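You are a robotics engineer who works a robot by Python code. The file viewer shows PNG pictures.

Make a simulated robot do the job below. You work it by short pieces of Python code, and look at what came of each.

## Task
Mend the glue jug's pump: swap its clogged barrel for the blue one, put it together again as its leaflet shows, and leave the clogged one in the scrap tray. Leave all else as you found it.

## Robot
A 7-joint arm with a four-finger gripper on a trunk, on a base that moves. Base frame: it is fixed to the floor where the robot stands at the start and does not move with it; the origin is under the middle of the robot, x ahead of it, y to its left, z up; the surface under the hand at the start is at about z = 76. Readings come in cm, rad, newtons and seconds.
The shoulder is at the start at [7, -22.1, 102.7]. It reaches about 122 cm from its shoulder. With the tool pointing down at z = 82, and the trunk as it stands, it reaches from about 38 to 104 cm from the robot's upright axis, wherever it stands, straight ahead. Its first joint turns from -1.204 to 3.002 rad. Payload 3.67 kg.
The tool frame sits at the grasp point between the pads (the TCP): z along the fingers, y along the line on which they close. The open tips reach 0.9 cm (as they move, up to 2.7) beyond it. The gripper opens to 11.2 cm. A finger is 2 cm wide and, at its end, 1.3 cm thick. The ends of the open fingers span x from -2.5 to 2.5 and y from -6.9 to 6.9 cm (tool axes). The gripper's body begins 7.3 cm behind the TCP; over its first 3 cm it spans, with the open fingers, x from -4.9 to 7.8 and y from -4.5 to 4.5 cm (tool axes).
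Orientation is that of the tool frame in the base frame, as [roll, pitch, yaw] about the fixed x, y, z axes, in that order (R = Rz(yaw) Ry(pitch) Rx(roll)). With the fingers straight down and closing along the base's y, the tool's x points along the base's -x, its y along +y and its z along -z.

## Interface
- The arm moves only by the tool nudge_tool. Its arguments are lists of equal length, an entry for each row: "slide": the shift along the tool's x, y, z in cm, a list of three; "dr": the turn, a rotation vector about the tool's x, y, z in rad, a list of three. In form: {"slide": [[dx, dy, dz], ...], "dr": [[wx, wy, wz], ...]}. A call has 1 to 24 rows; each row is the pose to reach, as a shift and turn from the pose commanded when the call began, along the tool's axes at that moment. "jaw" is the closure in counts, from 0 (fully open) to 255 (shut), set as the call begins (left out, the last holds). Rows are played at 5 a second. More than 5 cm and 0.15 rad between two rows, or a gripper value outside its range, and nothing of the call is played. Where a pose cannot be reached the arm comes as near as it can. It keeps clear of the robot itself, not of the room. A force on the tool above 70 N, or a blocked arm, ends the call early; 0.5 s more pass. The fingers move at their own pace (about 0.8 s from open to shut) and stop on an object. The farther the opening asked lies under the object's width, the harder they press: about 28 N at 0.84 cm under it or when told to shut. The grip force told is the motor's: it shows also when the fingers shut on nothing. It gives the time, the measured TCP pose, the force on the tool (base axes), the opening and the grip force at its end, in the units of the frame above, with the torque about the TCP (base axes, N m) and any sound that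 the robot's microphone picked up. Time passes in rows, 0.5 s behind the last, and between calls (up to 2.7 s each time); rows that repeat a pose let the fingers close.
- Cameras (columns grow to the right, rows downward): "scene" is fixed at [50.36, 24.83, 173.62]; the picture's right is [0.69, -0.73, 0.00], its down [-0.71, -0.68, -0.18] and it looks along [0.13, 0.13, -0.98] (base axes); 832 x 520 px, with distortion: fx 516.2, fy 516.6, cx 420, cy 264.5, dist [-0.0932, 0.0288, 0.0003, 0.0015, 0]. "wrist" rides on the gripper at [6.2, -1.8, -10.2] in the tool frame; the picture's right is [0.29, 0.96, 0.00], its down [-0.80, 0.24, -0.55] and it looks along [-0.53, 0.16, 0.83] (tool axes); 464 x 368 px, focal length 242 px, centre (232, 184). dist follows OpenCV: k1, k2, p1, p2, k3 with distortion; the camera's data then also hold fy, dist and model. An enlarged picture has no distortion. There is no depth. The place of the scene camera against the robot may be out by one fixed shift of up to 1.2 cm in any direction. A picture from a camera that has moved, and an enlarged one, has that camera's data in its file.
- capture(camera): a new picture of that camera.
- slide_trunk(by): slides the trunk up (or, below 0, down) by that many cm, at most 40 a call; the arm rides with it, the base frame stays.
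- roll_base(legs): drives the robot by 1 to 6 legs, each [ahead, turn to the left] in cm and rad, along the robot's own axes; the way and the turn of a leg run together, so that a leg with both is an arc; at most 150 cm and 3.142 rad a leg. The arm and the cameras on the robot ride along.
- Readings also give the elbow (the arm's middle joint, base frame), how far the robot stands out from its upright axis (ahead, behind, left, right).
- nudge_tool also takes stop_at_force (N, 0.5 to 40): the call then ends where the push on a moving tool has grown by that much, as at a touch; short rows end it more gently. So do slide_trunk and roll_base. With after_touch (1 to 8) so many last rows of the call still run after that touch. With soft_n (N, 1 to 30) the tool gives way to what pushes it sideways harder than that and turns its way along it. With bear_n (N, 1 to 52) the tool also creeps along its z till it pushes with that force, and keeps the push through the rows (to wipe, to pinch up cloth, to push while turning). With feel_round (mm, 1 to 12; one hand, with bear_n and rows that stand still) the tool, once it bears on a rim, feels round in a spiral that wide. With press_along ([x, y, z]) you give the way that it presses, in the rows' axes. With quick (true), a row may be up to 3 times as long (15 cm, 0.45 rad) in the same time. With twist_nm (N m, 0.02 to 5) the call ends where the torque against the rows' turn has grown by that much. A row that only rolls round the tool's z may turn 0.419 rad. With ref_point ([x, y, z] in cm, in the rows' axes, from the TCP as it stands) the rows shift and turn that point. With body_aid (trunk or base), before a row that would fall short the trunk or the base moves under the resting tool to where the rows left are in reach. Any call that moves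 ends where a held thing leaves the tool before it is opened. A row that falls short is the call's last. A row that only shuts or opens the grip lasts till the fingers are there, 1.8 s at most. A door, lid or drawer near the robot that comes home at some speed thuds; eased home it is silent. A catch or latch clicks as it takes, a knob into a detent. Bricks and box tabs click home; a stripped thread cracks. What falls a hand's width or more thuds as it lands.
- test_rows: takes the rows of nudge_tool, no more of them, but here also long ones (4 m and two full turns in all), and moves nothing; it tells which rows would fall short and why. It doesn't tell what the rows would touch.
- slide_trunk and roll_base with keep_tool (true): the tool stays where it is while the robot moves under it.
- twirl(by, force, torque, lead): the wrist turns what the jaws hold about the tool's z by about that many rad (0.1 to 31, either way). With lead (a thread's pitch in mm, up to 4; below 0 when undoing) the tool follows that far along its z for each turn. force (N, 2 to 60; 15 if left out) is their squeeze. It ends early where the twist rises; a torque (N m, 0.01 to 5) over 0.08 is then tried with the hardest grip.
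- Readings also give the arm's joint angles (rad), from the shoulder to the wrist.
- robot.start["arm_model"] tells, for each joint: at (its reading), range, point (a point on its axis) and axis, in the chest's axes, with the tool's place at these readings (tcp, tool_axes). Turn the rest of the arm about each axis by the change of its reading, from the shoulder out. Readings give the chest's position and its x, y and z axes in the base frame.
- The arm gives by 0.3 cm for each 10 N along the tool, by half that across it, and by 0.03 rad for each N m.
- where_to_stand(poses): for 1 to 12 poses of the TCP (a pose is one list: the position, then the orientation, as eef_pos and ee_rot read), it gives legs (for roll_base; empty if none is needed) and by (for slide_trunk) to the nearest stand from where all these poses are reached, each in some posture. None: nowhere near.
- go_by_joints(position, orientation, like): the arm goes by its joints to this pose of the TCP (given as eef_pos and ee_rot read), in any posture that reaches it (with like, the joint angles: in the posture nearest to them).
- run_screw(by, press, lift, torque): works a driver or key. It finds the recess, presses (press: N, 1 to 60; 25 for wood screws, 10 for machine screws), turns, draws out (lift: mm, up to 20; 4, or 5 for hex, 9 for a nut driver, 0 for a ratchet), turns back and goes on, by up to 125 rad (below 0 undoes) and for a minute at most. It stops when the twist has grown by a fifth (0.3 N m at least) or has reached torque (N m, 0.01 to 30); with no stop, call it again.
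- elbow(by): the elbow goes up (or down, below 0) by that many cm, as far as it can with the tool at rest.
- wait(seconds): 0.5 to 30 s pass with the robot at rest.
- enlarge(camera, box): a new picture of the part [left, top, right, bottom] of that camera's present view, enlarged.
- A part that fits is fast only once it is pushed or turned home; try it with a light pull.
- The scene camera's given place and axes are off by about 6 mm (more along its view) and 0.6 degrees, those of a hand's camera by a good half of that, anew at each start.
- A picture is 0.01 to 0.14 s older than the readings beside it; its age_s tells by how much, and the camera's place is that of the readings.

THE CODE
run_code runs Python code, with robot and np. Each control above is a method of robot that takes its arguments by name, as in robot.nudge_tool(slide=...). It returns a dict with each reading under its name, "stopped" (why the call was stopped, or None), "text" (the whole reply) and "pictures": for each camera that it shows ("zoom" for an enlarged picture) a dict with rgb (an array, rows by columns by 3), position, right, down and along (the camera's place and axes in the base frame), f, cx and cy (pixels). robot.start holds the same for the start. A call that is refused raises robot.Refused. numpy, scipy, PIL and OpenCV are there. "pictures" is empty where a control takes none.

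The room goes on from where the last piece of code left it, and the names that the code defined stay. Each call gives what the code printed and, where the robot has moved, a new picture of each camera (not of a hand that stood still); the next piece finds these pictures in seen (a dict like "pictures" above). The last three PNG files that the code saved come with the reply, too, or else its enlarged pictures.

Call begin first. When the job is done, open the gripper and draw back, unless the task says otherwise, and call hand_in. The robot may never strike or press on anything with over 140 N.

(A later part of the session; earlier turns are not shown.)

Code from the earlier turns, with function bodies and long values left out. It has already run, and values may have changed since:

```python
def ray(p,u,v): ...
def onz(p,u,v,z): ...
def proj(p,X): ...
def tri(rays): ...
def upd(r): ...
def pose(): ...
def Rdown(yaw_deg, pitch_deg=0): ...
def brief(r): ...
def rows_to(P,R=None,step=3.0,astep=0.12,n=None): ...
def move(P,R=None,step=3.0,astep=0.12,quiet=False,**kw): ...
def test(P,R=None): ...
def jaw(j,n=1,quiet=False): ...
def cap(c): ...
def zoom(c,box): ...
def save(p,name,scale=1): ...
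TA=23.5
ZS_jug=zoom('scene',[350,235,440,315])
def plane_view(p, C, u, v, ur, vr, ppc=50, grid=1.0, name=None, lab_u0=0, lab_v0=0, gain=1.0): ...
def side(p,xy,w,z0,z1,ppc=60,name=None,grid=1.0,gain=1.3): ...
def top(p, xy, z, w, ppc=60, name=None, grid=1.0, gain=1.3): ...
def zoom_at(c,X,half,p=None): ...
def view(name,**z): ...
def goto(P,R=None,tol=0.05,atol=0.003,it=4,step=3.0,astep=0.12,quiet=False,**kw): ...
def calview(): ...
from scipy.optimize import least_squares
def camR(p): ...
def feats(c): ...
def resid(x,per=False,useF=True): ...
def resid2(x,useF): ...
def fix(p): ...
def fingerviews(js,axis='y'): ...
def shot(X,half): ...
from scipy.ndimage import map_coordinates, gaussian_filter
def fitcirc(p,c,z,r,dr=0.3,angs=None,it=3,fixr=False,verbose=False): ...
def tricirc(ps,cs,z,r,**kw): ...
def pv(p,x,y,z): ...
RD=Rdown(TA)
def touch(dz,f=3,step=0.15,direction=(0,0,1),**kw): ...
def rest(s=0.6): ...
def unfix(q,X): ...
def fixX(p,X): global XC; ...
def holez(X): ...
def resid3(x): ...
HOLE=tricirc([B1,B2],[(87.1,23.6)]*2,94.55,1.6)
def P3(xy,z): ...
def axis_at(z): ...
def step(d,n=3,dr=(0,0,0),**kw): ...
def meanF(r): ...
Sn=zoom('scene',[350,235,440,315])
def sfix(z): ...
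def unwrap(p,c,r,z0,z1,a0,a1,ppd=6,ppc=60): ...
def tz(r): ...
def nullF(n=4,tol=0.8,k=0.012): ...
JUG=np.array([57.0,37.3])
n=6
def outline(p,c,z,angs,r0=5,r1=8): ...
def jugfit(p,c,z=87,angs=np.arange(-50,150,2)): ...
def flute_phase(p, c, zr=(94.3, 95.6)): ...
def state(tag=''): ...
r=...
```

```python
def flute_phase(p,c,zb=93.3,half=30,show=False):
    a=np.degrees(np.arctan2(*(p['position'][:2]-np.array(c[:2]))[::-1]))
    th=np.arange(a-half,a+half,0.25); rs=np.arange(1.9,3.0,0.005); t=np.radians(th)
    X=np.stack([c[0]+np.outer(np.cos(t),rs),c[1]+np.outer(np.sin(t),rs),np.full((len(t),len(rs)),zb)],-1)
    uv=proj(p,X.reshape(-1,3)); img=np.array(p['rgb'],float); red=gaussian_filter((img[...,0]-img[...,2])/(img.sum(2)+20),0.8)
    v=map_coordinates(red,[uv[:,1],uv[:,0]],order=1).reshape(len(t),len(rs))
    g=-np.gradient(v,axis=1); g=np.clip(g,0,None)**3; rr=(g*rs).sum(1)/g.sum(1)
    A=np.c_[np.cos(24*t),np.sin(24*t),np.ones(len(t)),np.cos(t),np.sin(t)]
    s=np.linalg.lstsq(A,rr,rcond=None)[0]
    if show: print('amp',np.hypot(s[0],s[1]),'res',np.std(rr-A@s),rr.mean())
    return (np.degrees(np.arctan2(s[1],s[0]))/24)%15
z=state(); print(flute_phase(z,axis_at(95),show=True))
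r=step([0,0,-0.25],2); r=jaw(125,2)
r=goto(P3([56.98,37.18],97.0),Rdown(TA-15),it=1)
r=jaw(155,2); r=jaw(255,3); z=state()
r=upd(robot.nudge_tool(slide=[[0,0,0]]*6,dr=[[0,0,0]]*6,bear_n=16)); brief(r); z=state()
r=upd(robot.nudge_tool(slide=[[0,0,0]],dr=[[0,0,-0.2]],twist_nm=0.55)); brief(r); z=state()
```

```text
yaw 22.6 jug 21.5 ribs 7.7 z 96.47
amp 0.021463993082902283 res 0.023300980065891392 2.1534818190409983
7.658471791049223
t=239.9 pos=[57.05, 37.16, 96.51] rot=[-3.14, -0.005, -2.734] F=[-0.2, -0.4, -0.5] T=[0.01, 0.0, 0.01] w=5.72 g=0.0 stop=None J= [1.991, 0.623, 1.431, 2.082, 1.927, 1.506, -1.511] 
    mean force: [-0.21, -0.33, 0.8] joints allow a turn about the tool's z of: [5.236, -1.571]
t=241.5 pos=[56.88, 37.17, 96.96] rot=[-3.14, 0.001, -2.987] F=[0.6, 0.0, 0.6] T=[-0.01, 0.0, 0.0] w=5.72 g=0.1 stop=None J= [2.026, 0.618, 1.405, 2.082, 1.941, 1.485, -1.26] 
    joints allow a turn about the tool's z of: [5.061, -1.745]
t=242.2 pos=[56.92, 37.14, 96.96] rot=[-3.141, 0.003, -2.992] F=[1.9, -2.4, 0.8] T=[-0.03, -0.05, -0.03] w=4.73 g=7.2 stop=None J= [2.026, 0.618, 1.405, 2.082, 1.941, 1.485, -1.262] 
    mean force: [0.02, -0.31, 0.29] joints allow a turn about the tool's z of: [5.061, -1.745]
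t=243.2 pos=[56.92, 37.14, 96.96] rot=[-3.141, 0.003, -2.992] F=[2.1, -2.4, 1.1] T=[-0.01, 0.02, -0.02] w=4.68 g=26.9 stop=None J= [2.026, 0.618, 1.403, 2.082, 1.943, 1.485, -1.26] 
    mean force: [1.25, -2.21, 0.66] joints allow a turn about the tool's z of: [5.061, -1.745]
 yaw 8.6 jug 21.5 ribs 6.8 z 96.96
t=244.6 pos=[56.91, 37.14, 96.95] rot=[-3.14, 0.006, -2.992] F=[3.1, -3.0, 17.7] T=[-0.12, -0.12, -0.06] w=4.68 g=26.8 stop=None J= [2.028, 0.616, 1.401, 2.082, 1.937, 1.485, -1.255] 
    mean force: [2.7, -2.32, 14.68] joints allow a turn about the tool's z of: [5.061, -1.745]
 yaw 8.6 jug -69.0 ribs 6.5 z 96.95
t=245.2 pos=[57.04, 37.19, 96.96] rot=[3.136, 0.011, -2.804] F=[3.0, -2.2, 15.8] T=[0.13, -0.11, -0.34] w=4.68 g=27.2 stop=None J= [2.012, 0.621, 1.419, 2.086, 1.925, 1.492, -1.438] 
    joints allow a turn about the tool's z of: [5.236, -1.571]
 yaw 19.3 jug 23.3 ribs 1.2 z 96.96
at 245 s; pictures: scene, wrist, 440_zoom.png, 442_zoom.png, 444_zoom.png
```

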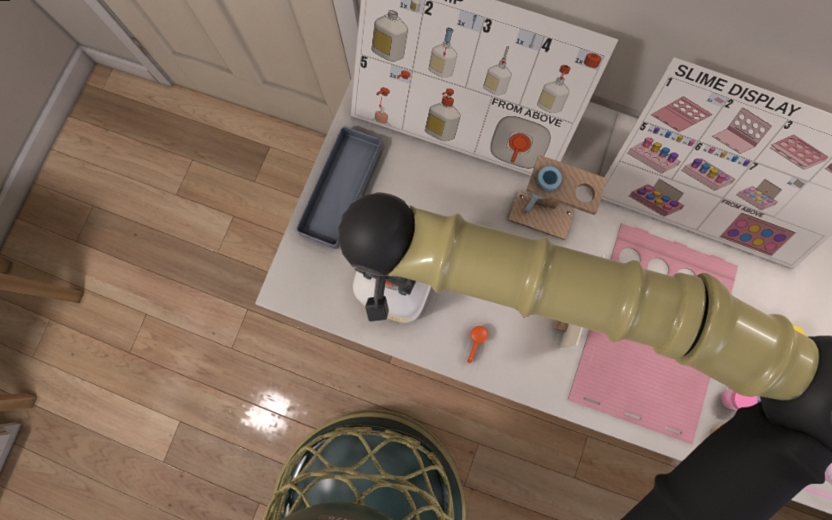

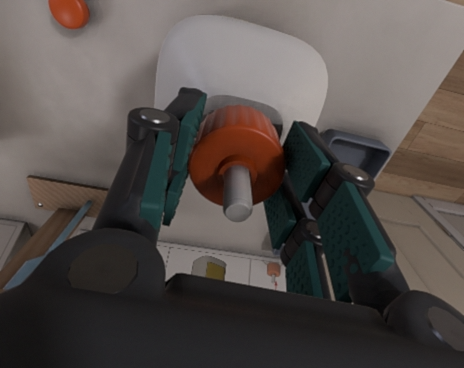

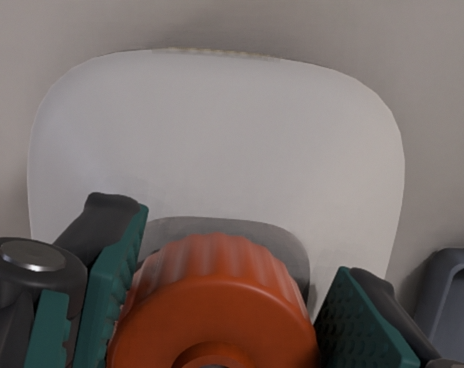

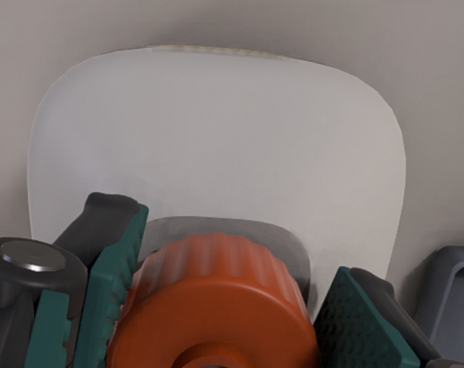

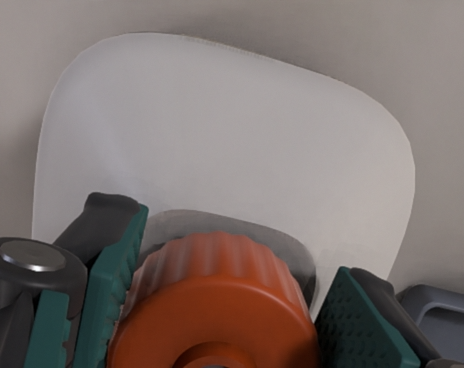

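```python
for k in range(4):
    r=upd(robot.nudge_tool(slide=[[0,0,0]],dr=[[0,0,-0.2]],twist_nm=0.55)); print(r['contact_force'],r['wrist_torque'],r['width'],r['stopped']); z=state()
```

```text
[5.8, -0.6, 13.9] [0.07, -0.14, -0.11] 4.68 None
 yaw 31.2 jug 24.0 ribs 10.7 z 96.97
[2.7, -1.7, 15.2] [0.03, -0.14, -0.02] 4.68 None
 yaw 42.9 jug 23.9 ribs 7.1 z 96.97
[5.2, -5.7, 16.1] [0.04, -0.19, -0.06] 4.68 None
 yaw 54.4 jug 24.9 ribs 9.7 z 96.98
[5.6, -4.5, 17.7] [-0.01, -0.05, -0.06] 4.68 None
 yaw 65.9 jug 20.1 ribs 7.6 z 96.82
at 247 s; pictures: scene, wrist, 449_zoom.png, 451_zoom.png, 453_zoom.png
```

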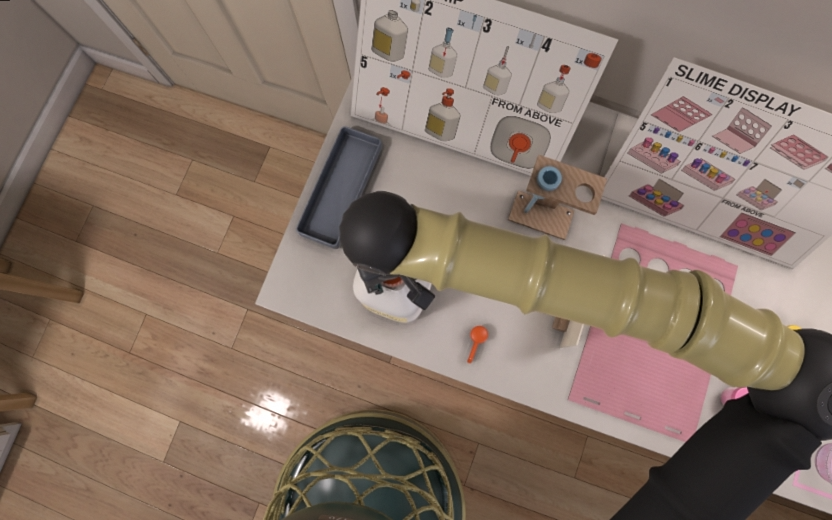

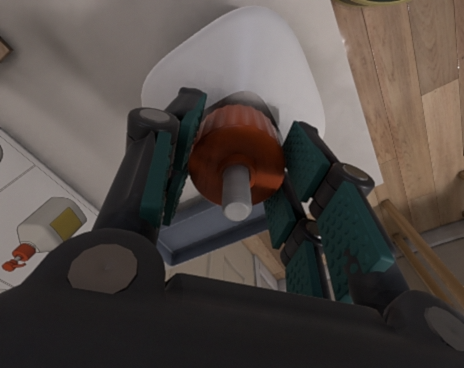

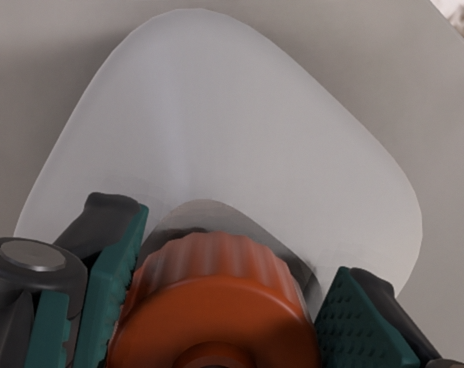

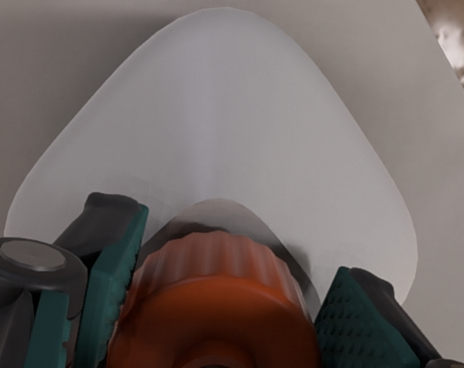

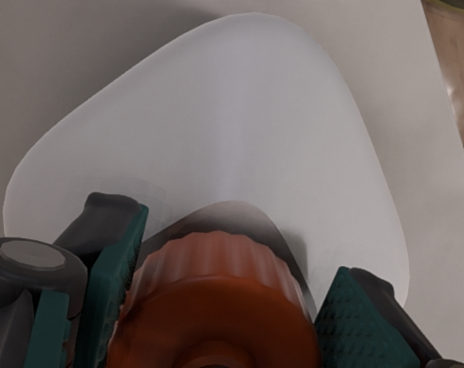

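```python
r=step([0,0,-0.45],2); brief(r); r=jaw(120,2)
r=goto(P3([57.02,37.16],97.0),RD,it=1)
C4=shot(P3(JUG,96),75); c,rr,_=fitcirc(C4,JUG,96.5,2.4,angs=range(-70,110,4),verbose=True)
r=upd(robot.twirl(by=-6.28,force=15,lead=-3.5)); brief(r)
C5=shot(P3(JUG,96),75); c,rr,_=fitcirc(C5,JUG,96.85,2.4,angs=range(-70,110,4),verbose=True)
```

```text
t=247.6 pos=[56.95, 37.15, 96.82] rot=[-3.138, 0.01, -1.992] F=[6.2, -1.7, 6.8] T=[0.03, -0.06, -0.08] w=4.68 g=27.1 stop=None J= [1.944, 0.63, 1.499, 2.086, 1.897, 1.552, -2.232] 
    joints allow a turn about the tool's z of: [5.934, -0.698]
t=249.2 pos=[56.98, 37.13, 96.82] rot=[-3.138, 0.01, -1.992] F=[1.4, -0.3, 1.0] T=[-0.02, 0.03, 0.01] w=5.96 g=0.1 stop=None J= [1.944, 0.632, 1.497, 2.086, 1.899, 1.55, -2.236] 
    mean force: [0.2, -0.29, 0.2] joints allow a turn about the tool's z of: [5.934, -0.698]
t=251.7 pos=[56.95, 37.11, 96.99] rot=[-3.137, -0.004, -2.727] F=[0.1, 0.1, 0.5] T=[0.0, 0.0, 0.03] w=5.96 g=0.0 stop=None J= [2.014, 0.62, 1.421, 2.073, 1.946, 1.504, -1.525] 
    joints allow a turn about the tool's z of: [5.236, -1.571]
circle [57.091 37.25 ] r 2.373 inl 0.89
t=281.7 pos=[57.07, 37.17, 97.42] rot=[-3.129, -0.005, -2.735] F=[0.6, 0.3, 0.1] T=[0.0, -0.01, 0.0] w=6.96 g=0.1 stop=None J= [2.108, 0.599, 1.321, 2.07, 1.993, 1.442, -1.548] 
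    mean force: [-0.21, 0.32, -0.02] fingers rolled: -6.283 strokes: 3
circle [56.977 37.262] r 2.365 inl 0.87
at 282 s; pictures: scene, wrist, 461_zoom.png, 465_zoom.png
```

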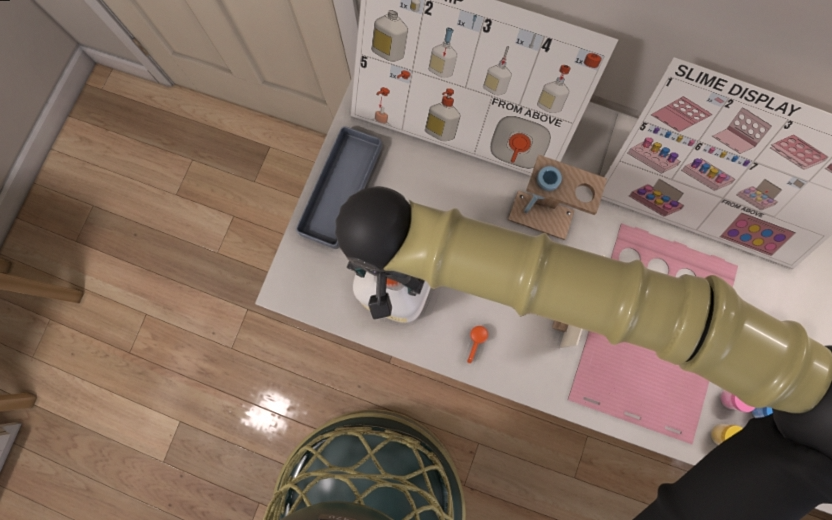

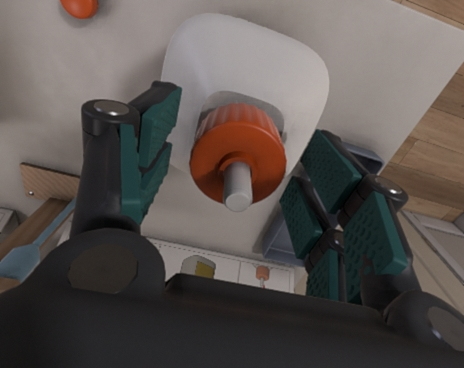

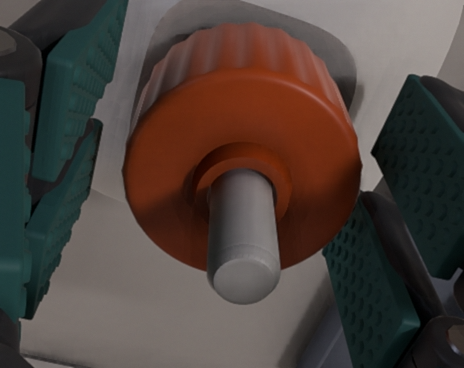

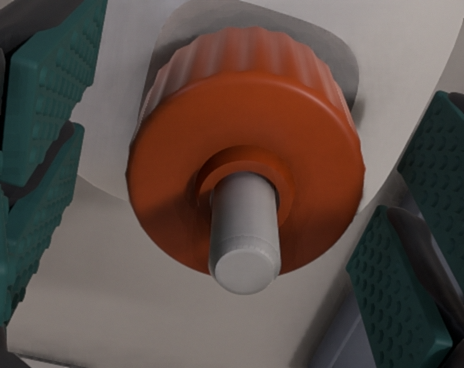

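```python
TOT=0.94+6.28
for k in range(4):
    r=upd(robot.twirl(by=-3.14,force=15,lead=-3.5)); brief(r); TOT+=3.14
    if r['width']<5.2 or r['stopped']: break
print(TOT)
C6=shot(P3(JUG,96),75)
```

```text
t=298.4 pos=[57.08, 37.21, 97.54] rot=[-3.127, -0.007, -1.687] F=[0.6, 0.4, -0.2] T=[0.01, -0.03, 0.01] w=6.93 g=0.0 stop=None J= [2.03, 0.613, 1.415, 2.072, 1.946, 1.51, -2.562] 
    mean force: [-0.41, 0.34, -0.01] fingers rolled: -3.142 strokes: 2
t=322.9 pos=[56.86, 37.08, 97.73] rot=[-3.132, 0.005, -1.683] F=[0.4, -0.4, 0.0] T=[0.01, -0.01, -0.01] w=6.78 g=0.0 stop=None J= [2.056, 0.618, 1.393, 2.08, 1.957, 1.482, -2.574] 
    mean force: [-0.2, 0.19, -0.05] fingers rolled: -3.142 strokes: 3
t=348.4 pos=[57.01, 37.12, 97.97] rot=[-3.134, 0.01, -1.681] F=[1.0, -0.2, -0.6] T=[-0.07, -0.01, -0.03] w=6.93 g=0.1 stop=None J= [2.073, 0.616, 1.375, 2.077, 1.965, 1.466, -2.585] 
    mean force: [-0.17, -0.12, -0.09] fingers rolled: -3.142 strokes: 3
t=362.5 pos=[57.06, 37.01, 98.64] rot=[-3.133, 0.012, -1.509] F=[0.5, 0.3, -0.2] T=[-0.01, 0.02, -0.03] w=4.65 g=27.5 stop=it has come off its thread and is still held J= [2.066, 0.623, 1.396, 2.077, 1.967, 1.482, -2.756] 
    fingers rolled: -2.269 strokes: 2 stopped: it has come off its thread and is still held
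19.78
at 363 s; pictures: scene, wrist, 473_zoom.png
```

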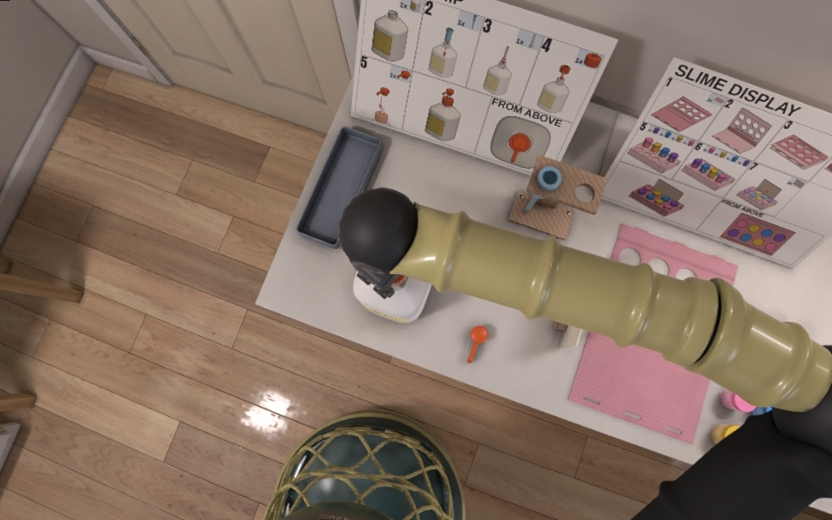

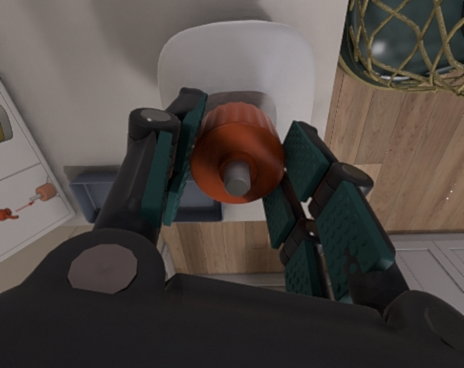

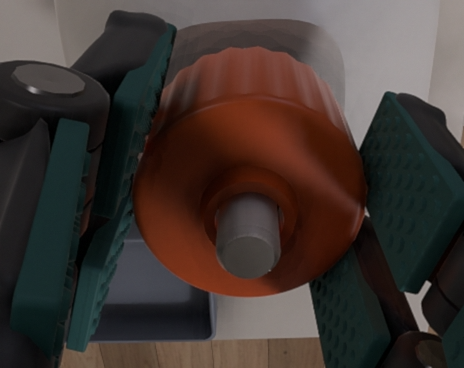

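```python
COLLAR_OFF=pose(); TOT=0.94+6.28+3*3.14+2.27
p,R=pose()
r=move(p+[0,0,3],R,step=0.25,stop_at_force=5); r=rest()
if not r['stopped'] and pose()[0][2]>101.3:
    C7=shot(P3(JUG,98),75)
    r=move(p+[0,0,8],R,step=0.5,stop_at_force=5); r=rest()
C8=shot(P3(JUG,98),75)
```

```text
t=366.1 pos=[57.04, 37.13, 101.78] rot=[-3.133, 0.012, -1.509] F=[-0.9, 0.8, -0.1] T=[0.04, 0.0, -0.02] w=4.65 g=27.6 stop=None J= [2.096, 0.621, 1.421, 2.049, 2.009, 1.515, -2.772] 
    joints allow a turn about the tool's z of: [6.283, -0.349]
t=366.8 pos=[57.04, 37.11, 101.78] rot=[-3.133, 0.012, -1.509] F=[-0.5, -0.2, -0.5] T=[-0.05, -0.02, 0.0] w=4.65 g=27.7 stop=None J= [2.096, 0.621, 1.421, 2.049, 2.009, 1.515, -2.772] 
    mean force: [0.13, -0.19, 0.29]
t=369.6 pos=[57.15, 36.91, 106.37] rot=[-3.132, 0.013, -1.51] F=[0.1, 1.1, 0.2] T=[0.03, -0.01, 0.02] w=4.65 g=27.9 stop=None J= [2.143, 0.616, 1.454, 2.005, 2.07, 1.569, -2.794] 
    joints allow a turn about the tool's z of: [6.283, -0.175]
t=370.2 pos=[57.15, 36.92, 106.34] rot=[-3.134, 0.012, -1.511] F=[0.1, 0.6, 0.2] T=[-0.02, -0.01, 0.03] w=4.65 g=28.1 stop=None J= [2.142, 0.616, 1.454, 2.005, 2.07, 1.569, -2.794] 
    mean force: [-0.04, 0.22, -0.5]
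at 371 s; pictures: scene, wrist, 479_zoom.png, 484_zoom.png
```

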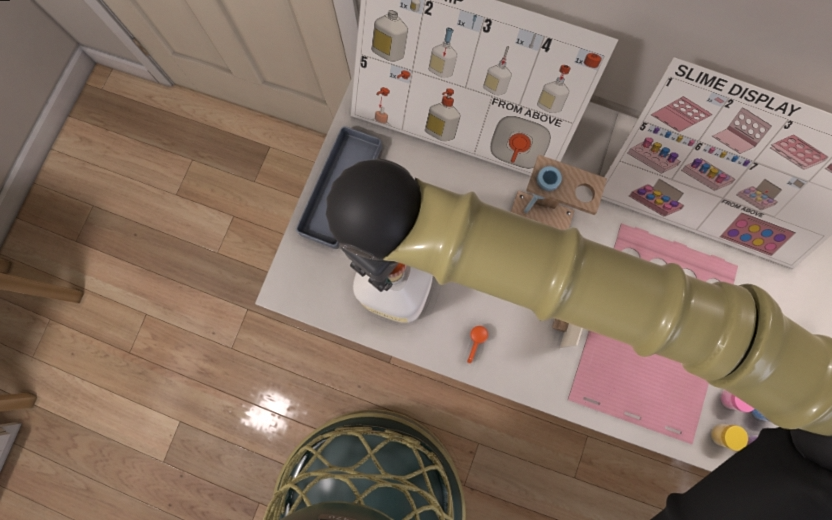

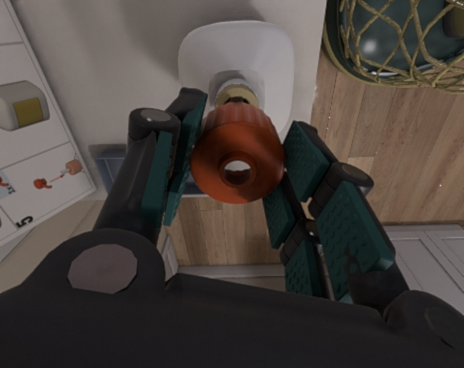

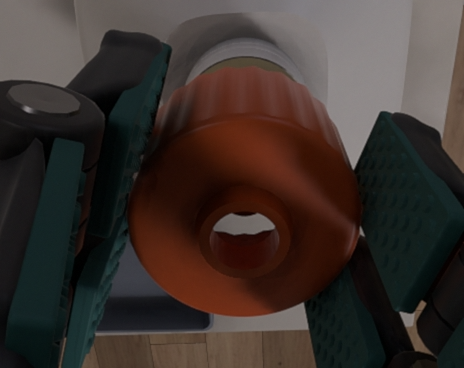

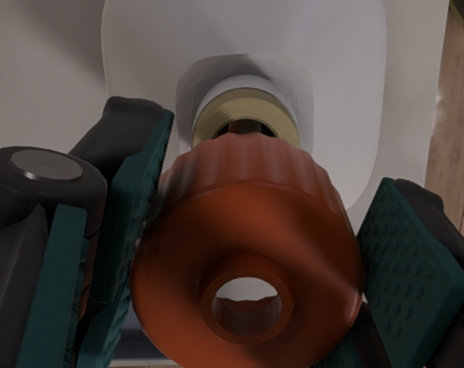

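```python
CP=np.array([71.0,25.0])
r=move(pose()[0]+[0,0,2.5])
r=move(P3(CP,108.5),RD,step=2.5)
r=goto(P3(CP,81.3),RD,it=1)
r=touch(2.4,2,0.1); r=rest()
COLLAR_DOWN=pose()
if r['eef_pos'][2]<80.2:
    r=jaw(154,2); r=jaw(140,2); r=jaw(105,2)
    K1=shot(P3(CP,78),75)
    r=move(pose()[0]+[0,0,6],step=1.0)
    r=move(P3(CP,106),RD)
Sn=zoom('scene',[350,235,440,315])
```

```text
t=371.5 pos=[56.99, 37.13, 108.85] rot=[-3.134, 0.012, -1.511] F=[-0.1, 0.5, 0.1] T=[-0.01, 0.0, 0.0] w=4.65 g=27.8 stop=None J= [2.164, 0.611, 1.471, 1.976, 2.1, 1.599, -2.806] 
    joints allow a turn about the tool's z of: [6.283, -0.175]
t=374.3 pos=[70.8, 25.15, 108.69] rot=[-3.136, 0.001, -2.727] F=[-0.2, 0.1, -0.2] T=[0.0, -0.01, -0.01] w=4.65 g=27.3 stop=None J= [2.311, 0.866, 1.229, 1.955, 2.086, 1.63, -1.918] 
    joints allow a turn about the tool's z of: [5.585, -1.047]
t=377.3 pos=[70.8, 24.96, 81.34] rot=[3.138, -0.001, -2.735] F=[-0.2, 0.2, -0.4] T=[-0.05, 0.0, -0.02] w=4.65 g=27.4 stop=None J= [2.019, 0.901, 1.049, 2.122, 1.726, 1.292, -1.805] 
    joints allow a turn about the tool's z of: [5.585, -1.222]
t=381.1 pos=[71.15, 25.01, 79.69] rot=[3.136, -0.001, -2.737] F=[-0.9, 0.5, 1.7] T=[0.01, -0.02, -0.01] w=4.65 g=27.3 stop=stopped in row 17: the force on the tool changed by as much as was asked; the commanded pose now lies on the row's line, as far along as the tool got J= [2.0, 0.899, 1.037, 2.117, 1.703, 1.272, -1.803] 
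    joints allow a turn about the tool's z of: [5.585, -1.222] stopped in row 17: the force on the tool changed by as much as was asked; the commanded pose now lies on the row's line, as far along as the tool got
t=381.7 pos=[71.15, 25.0, 79.69] rot=[3.138, -0.001, -2.737] F=[0.0, 0.8, 1.4] T=[0.03, -0.04, 0.0] w=4.65 g=27.6 stop=None J= [2.0, 0.899, 1.037, 2.117, 1.703, 1.272, -1.803] 
    mean force: [-0.43, 0.43, 0.85]
t=382.2 pos=[71.08, 24.97, 79.71] rot=[3.136, -0.001, -2.737] F=[-0.1, -0.3, 0.7] T=[0.03, -0.02, -0.02] w=4.65 g=4.8 stop=None J= [2.002, 0.899, 1.037, 2.121, 1.703, 1.271, -1.801] 
    mean force: [0.13, -0.2, 0.98] joints allow a turn about the tool's z of: [5.585, -1.222]
t=383.2 pos=[71.12, 24.94, 79.68] rot=[3.136, -0.001, -2.737] F=[-0.3, 0.0, 0.0] T=[-0.01, -0.02, 0.01] w=5.07 g=0.0 stop=None J= [2.0, 0.899, 1.035, 2.121, 1.703, 1.271, -1.803] 
    mean force: [0.36, -0.15, 0.13] joints allow a turn about the tool's z of: [5.585, -1.222]
t=384.0 pos=[71.12, 24.97, 79.72] rot=[3.136, -0.001, -2.737] F=[-0.4, 0.3, -0.4] T=[0.0, 0.01, -0.03] w=6.56 g=0.0 stop=None J= [2.002, 0.899, 1.037, 2.119, 1.703, 1.271, -1.803] 
    mean force: [0.04, -0.2, -0.17] joints allow a turn about the tool's z of: [5.585, -1.222]
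t=386.3 pos=[70.82, 25.1, 85.51] rot=[3.136, 0.001, -2.737] F=[-0.4, -0.2, -0.4] T=[-0.02, 0.01, -0.01] w=6.56 g=0.1 stop=None J= [2.079, 0.904, 1.072, 2.115, 1.792, 1.337, -1.826] 
    joints allow a turn about the tool's z of: [5.585, -1.222]
t=388.1 pos=[71.07, 24.91, 106.24] rot=[-3.141, -0.004, -2.735] F=[0.2, 0.4, 0.6] T=[0.0, 0.01, 0.02] w=6.56 g=0.1 stop=None J= [2.292, 0.878, 1.211, 1.977, 2.063, 1.6, -1.909] 
    joints allow a turn about the tool's z of: [5.585, -1.047]
at 388 s; pictures: scene, wrist, 497_zoom.png, 500_zoom.png
```

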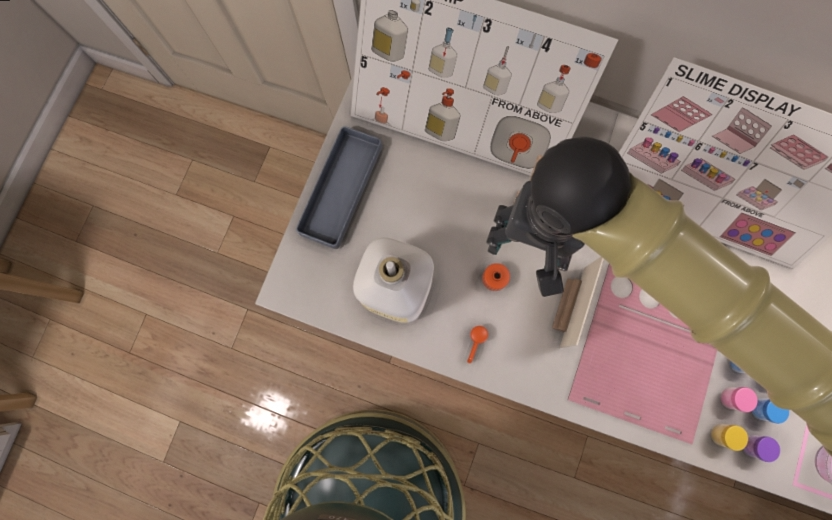

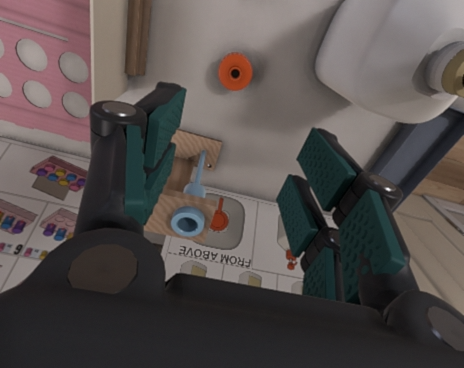

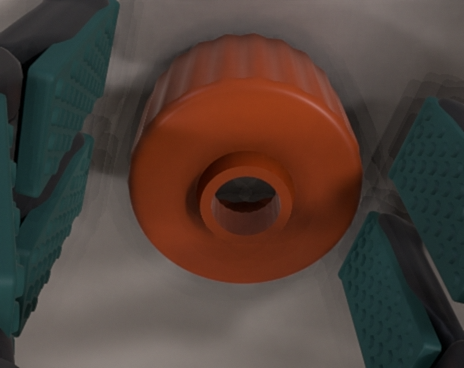

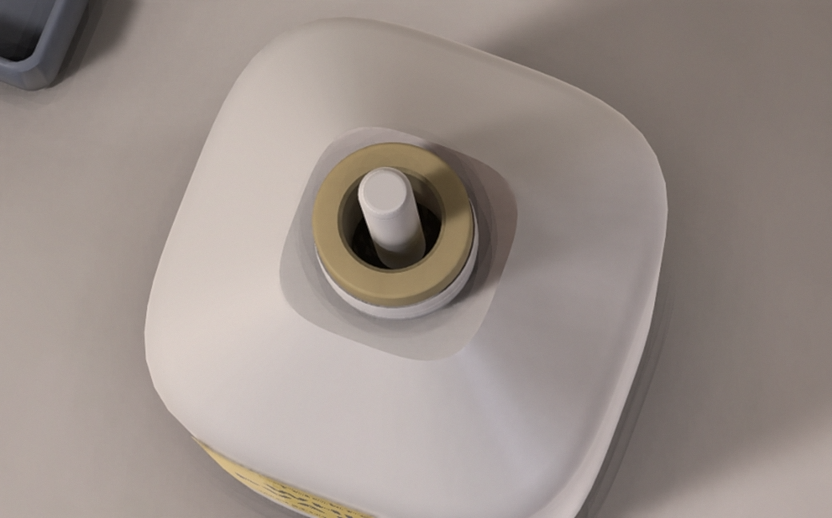

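```python
jugfit(sfix(Sn),[57.33,37.4])
Pv=P3(JUG,100.5)-11*np.array([np.cos(np.radians(70)),np.sin(np.radians(70)),0]); Rv=Rdown(63,52)
t=test(Pv+[0,0,4],Rv)
if 'every row' in t['text']:
    r=move(Pv+[0,0,5],Rv,jaw=0); r=move(Pv,Rv)
    N1=shot(P3(JUG,96),48)
    side(N1,JUG,4,91,101,80,'a.png',grid=0.5)
    r=move(Pv+[0,0,8],Rv)
r=goto([55,36,106],RD,it=1)
N2=shot(P3(JUG,96),45)
c=fitcirc(N2,JUG,96.1,1.85,angs=range(-60,130,4),verbose=True)
top(N2,JUG,96.1,4,80,'b.png')
```

```text
jug [57.481 37.769] heading 23.76 [6.268 3.461] 0.91
would fall short: row 10, 11, 12 (row 10: joint 4 at its end (1 is at the shoulder); short by 1.4 cm and 0.087 rad; the last pose is in reach with the trunk moved by -15.0 cm; with body_aid the robot looks for a place from which the rows are in reach)
t=390.7 pos=[55.1, 36.08, 105.94] rot=[-3.14, -0.003, -2.727] F=[0.7, 0.3, -0.3] T=[-0.01, 0.0, 0.02] w=6.56 g=0.0 stop=None J= [2.292, 0.593, 1.299, 2.04, 2.169, 1.459, -1.611] 
    joints allow a turn about the tool's z of: [5.236, -1.571]
circle [57.087 37.22 ] r 1.828 inl 0.77
at 391 s; pictures: scene, wrist, b.png
```

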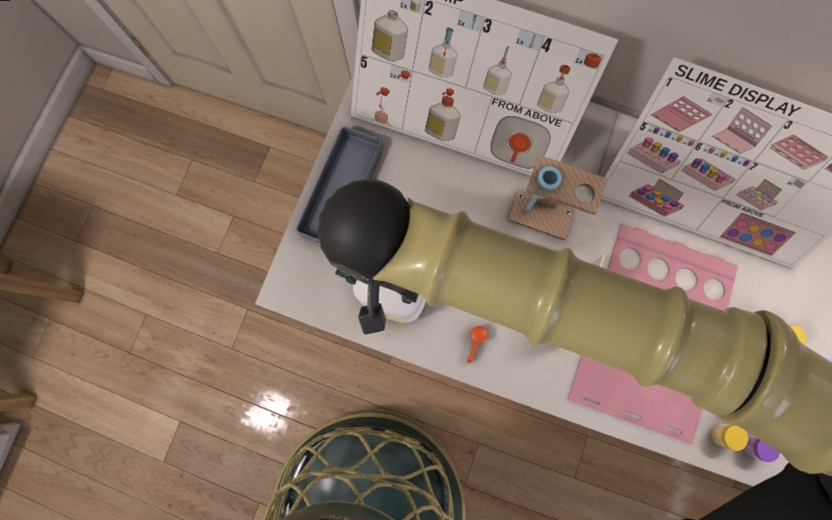

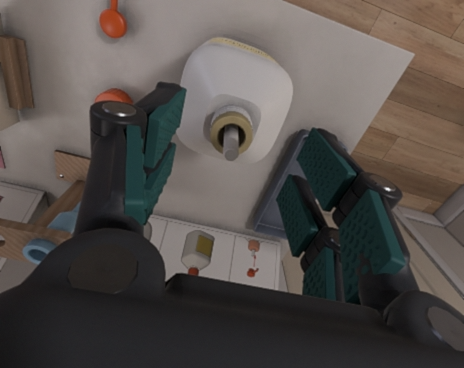

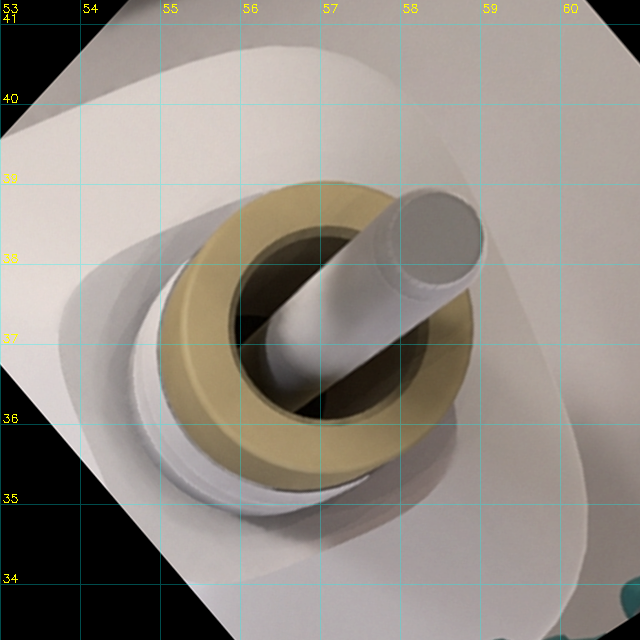

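```python
ok=False
for y,pt,dist,zz in [(95,50,8,101),(90,40,8,102),(60,35,6,103)]:
    Pv=P3(JUG,zz)-dist*np.array([np.cos(np.radians(y+8)),np.sin(np.radians(y+8)),0]); Rv=Rdown(y,pt)
    t=test(Pv+[0,0,3],Rv)
    if 'every row' in t['text']: ok=True; break
if ok:
    r=move(Pv+[0,0,5],Rv,jaw=0); r=move(Pv,Rv)
    N1=shot(P3(JUG,96),48)
    FL=tricirc([N2,N1],[(57.08,37.22)]*2,96.1,1.2,dr=0.2)
    side(N1,FL[:2],4,91,101,80,'a.png',grid=0.5)
    r=move(Pv+[0,0,7],Rv)
```

```text
every row is in reach
t=394.2 pos=[58.71, 29.47, 106.06] rot=[3.136, 0.882, -1.49] F=[0.9, 0.4, 0.2] T=[-0.01, 0.0, -0.01] w=11.23 g=0.0 stop=None J= [2.089, 1.171, 1.463, 2.398, 1.773, 0.812, -2.868] 
    joints allow a turn about the tool's z of: [5.934, -0.175]
t=395.1 pos=[58.99, 29.28, 101.03] rot=[-3.141, 0.868, -1.488] F=[-0.6, 0.3, 0.1] T=[-0.01, 0.02, 0.01] w=11.23 g=0.0 stop=None J= [2.04, 1.182, 1.4, 2.435, 1.658, 0.766, -2.843] 
    joints allow a turn about the tool's z of: [5.76, -0.175]
circle [57.094 37.274] r 1.214 inl 0.68
circle [56.962 37.252] r 1.254 inl 0.77
-> [57.023 37.238 96.135] [0.06 0.06] r [np.float64(1.212), np.float64(1.248)]
side: dir [-0.238  0.971  0.   ] right [0.971 0.238 0.   ] cam [ 61.671  18.304 102.892]
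t=396.6 pos=[58.84, 29.4, 108.0] rot=[3.134, 0.873, -1.494] F=[-0.2, 0.2, -0.1] T=[0.01, 0.0, 0.0] w=11.23 g=0.0 stop=None J= [2.114, 1.161, 1.485, 2.375, 1.822, 0.845, -2.878] 
    joints allow a turn about the tool's z of: [6.283, 0.0]
at 397 s; pictures: scene, wrist, a.png
```

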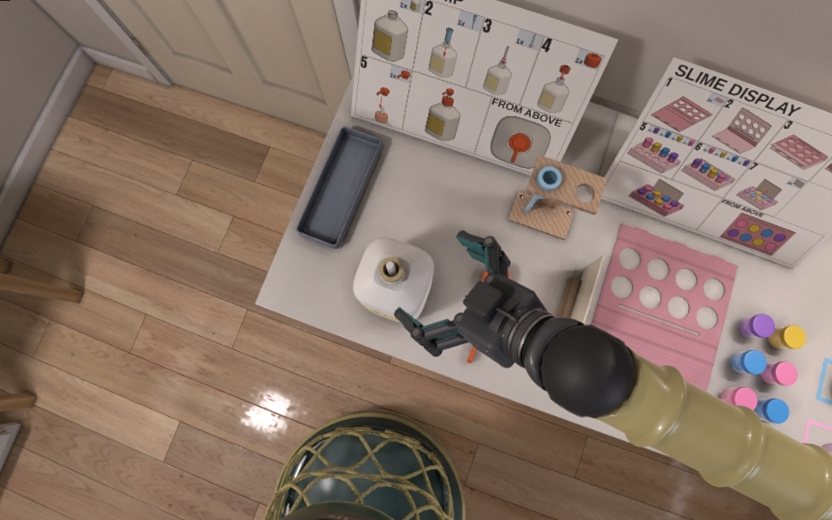

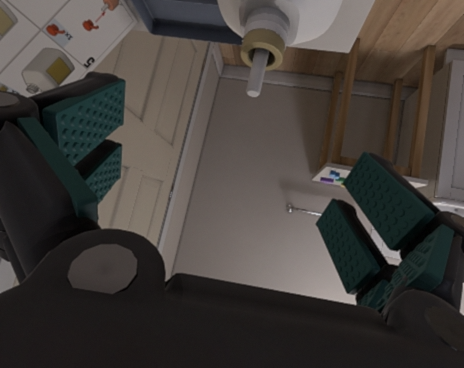

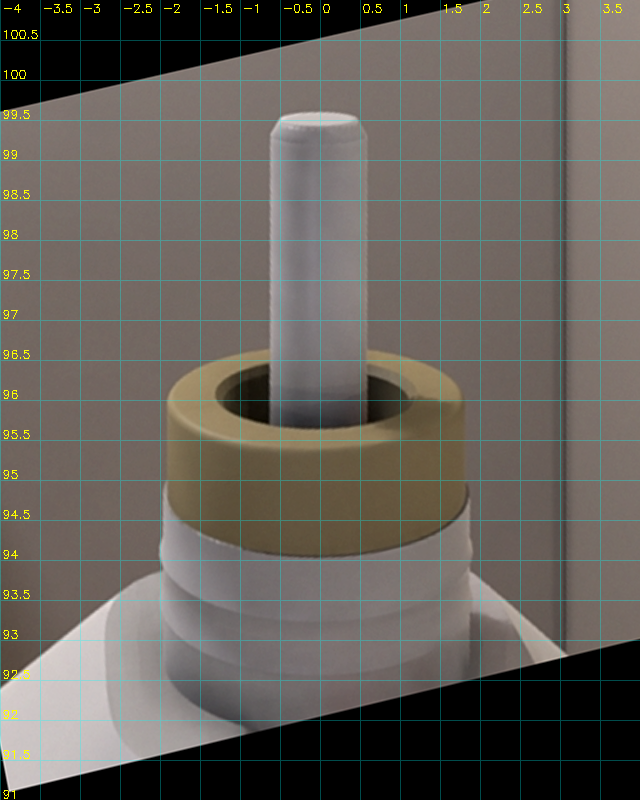

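```python
JUG=np.array([57.03,37.23])
r=move([57,34,110],RD,jaw=130)
r=goto(P3(JUG,105),RD,it=1)
r=goto(P3(JUG,97.85),RD,it=2,step=1.0,stop_at_force=5)
N3=shot(P3(JUG,96),70); c=fitcirc(N3,JUG,96.1,1.22,angs=range(100,330,4),verbose=True); print(axis_at(95.5))
r=jaw(166,2); r=jaw(178,3); r=jaw(200,3)
BARREL_ON=pose()
r=touch(1.5,6,0.15,direction=(0,0,-1)); r=rest()
N4=shot(P3(JUG,97),70)
```

```text
t=399.6 pos=[56.96, 34.03, 109.8] rot=[3.141, 0.001, -2.728] F=[0.5, -0.2, -0.3] T=[0.02, 0.0, 0.01] w=5.52 g=0.1 stop=None J= [2.346, 0.634, 1.295, 2.009, 2.21, 1.515, -1.669] 
    joints allow a turn about the tool's z of: [5.236, -1.571]
t=401.3 pos=[57.13, 37.04, 104.94] rot=[3.14, 0.003, -2.73] F=[0.1, 0.3, 0.0] T=[-0.01, 0.02, -0.01] w=5.52 g=0.0 stop=None J= [2.286, 0.583, 1.264, 2.007, 2.149, 1.442, -1.642] 
    joints allow a turn about the tool's z of: [5.236, -1.396]
t=406.1 pos=[56.99, 37.19, 97.95] rot=[3.141, 0.002, -2.728] F=[0.0, 0.4, -0.6] T=[-0.03, 0.0, 0.03] w=5.52 g=0.0 stop=None J= [2.222, 0.581, 1.211, 2.072, 2.059, 1.351, -1.6] 
    joints allow a turn about the tool's z of: [5.236, -1.571]
circle [57.07  37.242] r 1.146 inl 0.69
[57.014 37.163 95.5  ]
t=407.4 pos=[57.04, 37.14, 97.92] rot=[3.141, 0.002, -2.728] F=[-0.2, 0.8, -0.6] T=[0.01, -0.01, 0.0] w=3.93 g=0.1 stop=None J= [2.222, 0.583, 1.21, 2.072, 2.058, 1.351, -1.602] 
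    mean force: [-0.13, 0.01, -0.07] joints allow a turn about the tool's z of: [5.236, -1.571]
t=408.4 pos=[57.0, 37.2, 97.9] rot=[3.141, 0.002, -2.728] F=[-0.2, 0.5, 1.4] T=[0.01, 0.01, -0.01] w=3.47 g=1.6 stop=None J= [2.222, 0.581, 1.21, 2.072, 2.058, 1.351, -1.6] 
    mean force: [0.16, 0.27, -0.05] joints allow a turn about the tool's z of: [5.236, -1.571]
t=409.4 pos=[57.04, 37.19, 97.97] rot=[3.141, 0.0, -2.728] F=[-0.1, -1.3, -0.3] T=[0.01, -0.02, 0.0] w=3.47 g=25.2 stop=None J= [2.222, 0.583, 1.211, 2.072, 2.059, 1.353, -1.602] 
    mean force: [-0.22, 0.19, 0.08] joints allow a turn about the tool's z of: [5.236, -1.571]
t=411.9 pos=[56.99, 37.15, 99.37] rot=[3.141, 0.002, -2.728] F=[0.5, 0.1, 0.0] T=[0.0, 0.02, 0.0] w=3.47 g=25.3 stop=None J= [2.234, 0.581, 1.222, 2.058, 2.079, 1.37, -1.611] 
    joints allow a turn about the tool's z of: [5.236, -1.396]
t=412.5 pos=[57.0, 37.14, 99.36] rot=[3.141, 0.0, -2.728] F=[-0.1, -0.2, -0.3] T=[0.0, 0.01, 0.0] w=3.47 g=24.7 stop=None J= [2.234, 0.583, 1.222, 2.058, 2.079, 1.37, -1.613] 
    mean force: [0.15, 0.2, -0.2]
at 413 s; pictures: scene, wrist, 525_zoom.png, 533_zoom.png
```

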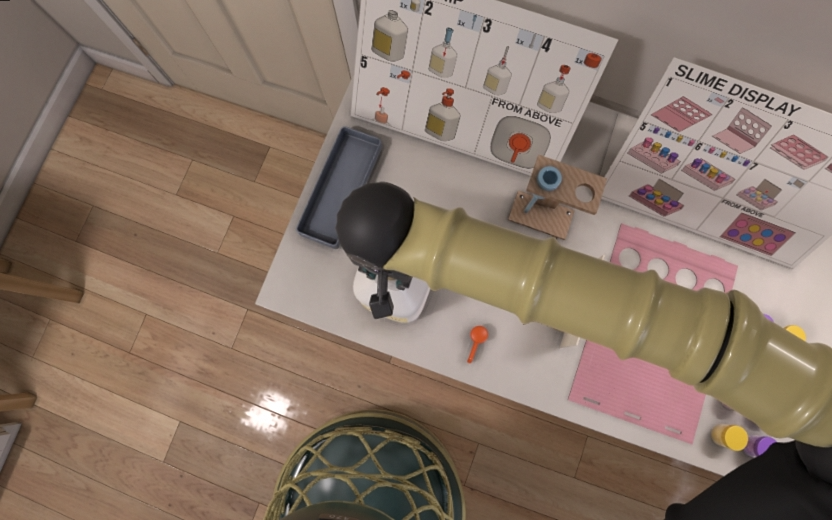

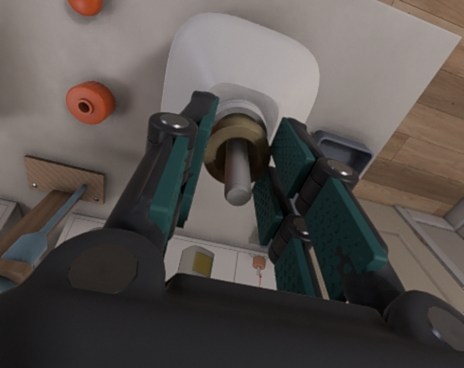

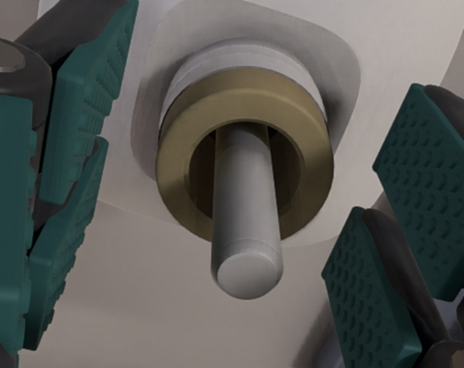

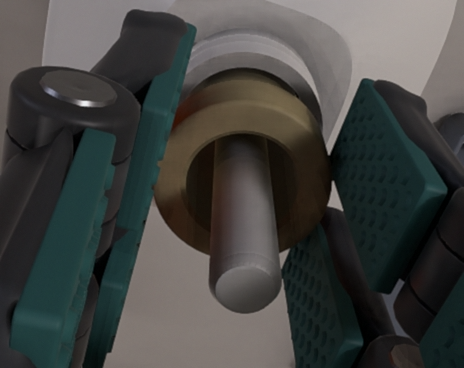

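```python
r=move(P3(JUG,105),RD,step=0.4,stop_at_force=4)
if not r['stopped']:
    r=move(P3(JUG,119.5),RD,step=0.8,stop_at_force=4); r=rest()
N5=shot(P3(JUG,105),70)
Sn=zoom('scene',[330,200,470,340])
```

```text
t=416.4 pos=[56.96, 37.23, 104.91] rot=[3.141, 0.0, -2.728] F=[0.5, -0.2, -0.9] T=[0.0, 0.02, 0.01] w=3.47 g=25.5 stop=None J= [2.283, 0.583, 1.265, 2.007, 2.15, 1.442, -1.644] 
    joints allow a turn about the tool's z of: [5.236, -1.571]
t=422.9 pos=[57.17, 37.27, 119.42] rot=[3.139, 0.0, -2.737] F=[0.1, 0.5, 0.0] T=[-0.03, -0.01, -0.05] w=3.47 g=24.7 stop=None J= [2.395, 0.552, 1.356, 1.815, 2.297, 1.642, -1.716] 
    joints allow a turn about the tool's z of: [5.236, -1.396]
t=423.5 pos=[57.18, 37.28, 119.42] rot=[3.139, 0.0, -2.737] F=[-0.2, 0.5, -0.2] T=[0.0, 0.0, 0.06] w=3.47 g=24.8 stop=None J= [2.395, 0.552, 1.356, 1.815, 2.297, 1.641, -1.716] 
    mean force: [-0.12, 0.04, -0.14]
at 424 s; pictures: scene, wrist, 540_zoom.png, 541_zoom.png
```

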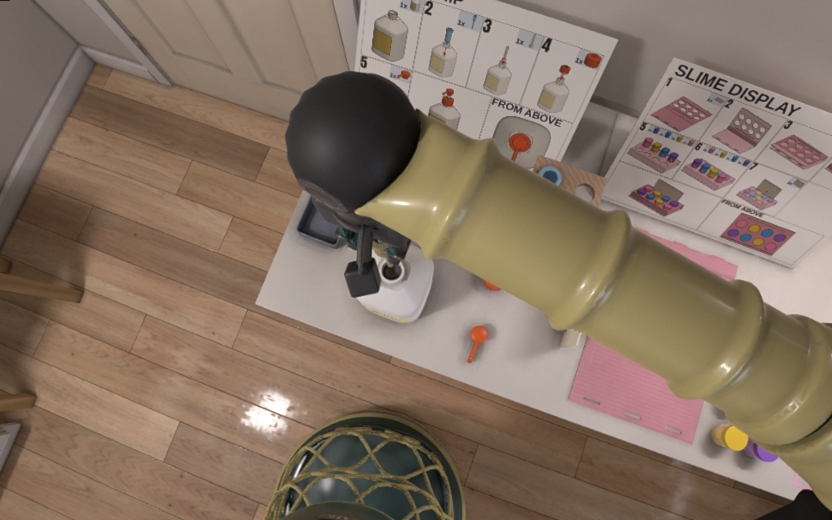

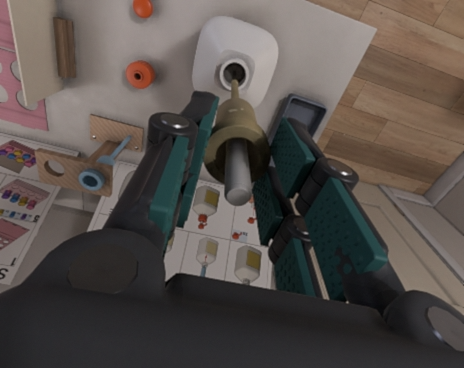

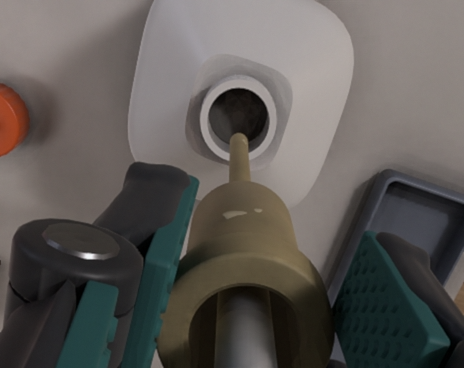

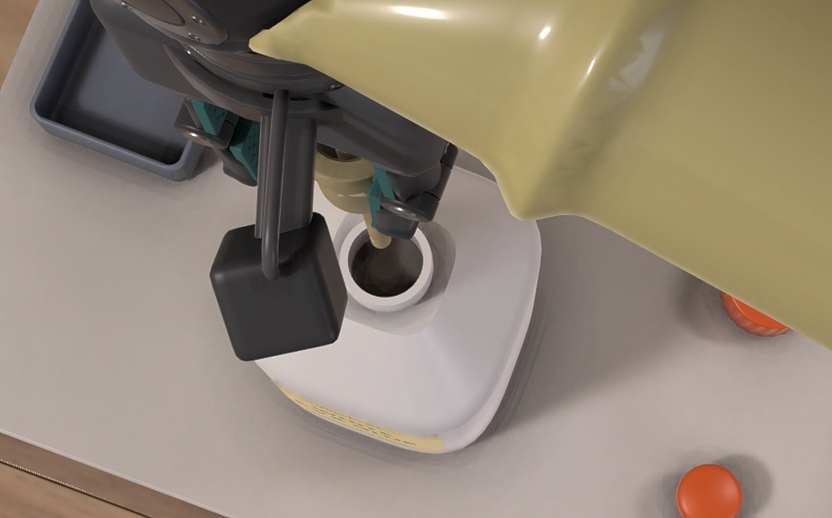

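```python
p,R=pose()
tip=onz(N5,239,139,p[2]-20.4); print('tip',tip,'in tool',R.inv().apply(tip-p))
c=fitcirc(N5,JUG,94.9,1.55,angs=range(70,350,4),verbose=True)
HOLE2=HOLE[:2].copy()
r=goto(P3(HOLE2,119.5),RD,it=1,step=1.5)
N6=shot(P3(HOLE2,99),50); p,R=pose()
c=fitcirc(N6,HOLE2,94.5,1.6,angs=range(70,350,4),verbose=True); print(axis_at(99))
top(N6,HOLE2,p[2]-20.4,4,60,'a.png')
```

```text
tip [57.202 37.273 99.02 ] in tool [-0.018 -0.109 20.4  ]
circle [57.236 37.253] r 1.535 inl 0.97
t=430.0 pos=[87.07, 23.63, 119.53] rot=[3.141, -0.001, -2.737] F=[-0.5, 0.0, -0.8] T=[0.03, 0.02, 0.01] w=3.47 g=24.7 stop=None J= [2.34, 0.785, 1.189, 1.48, 2.08, 1.806, -2.279] 
    joints allow a turn about the tool's z of: [5.76, -0.698]
circle [87.062 23.543] r 1.596 inl 0.76
[87.026 23.643 99.   ]
at 430 s; pictures: scene, wrist, a.png
```

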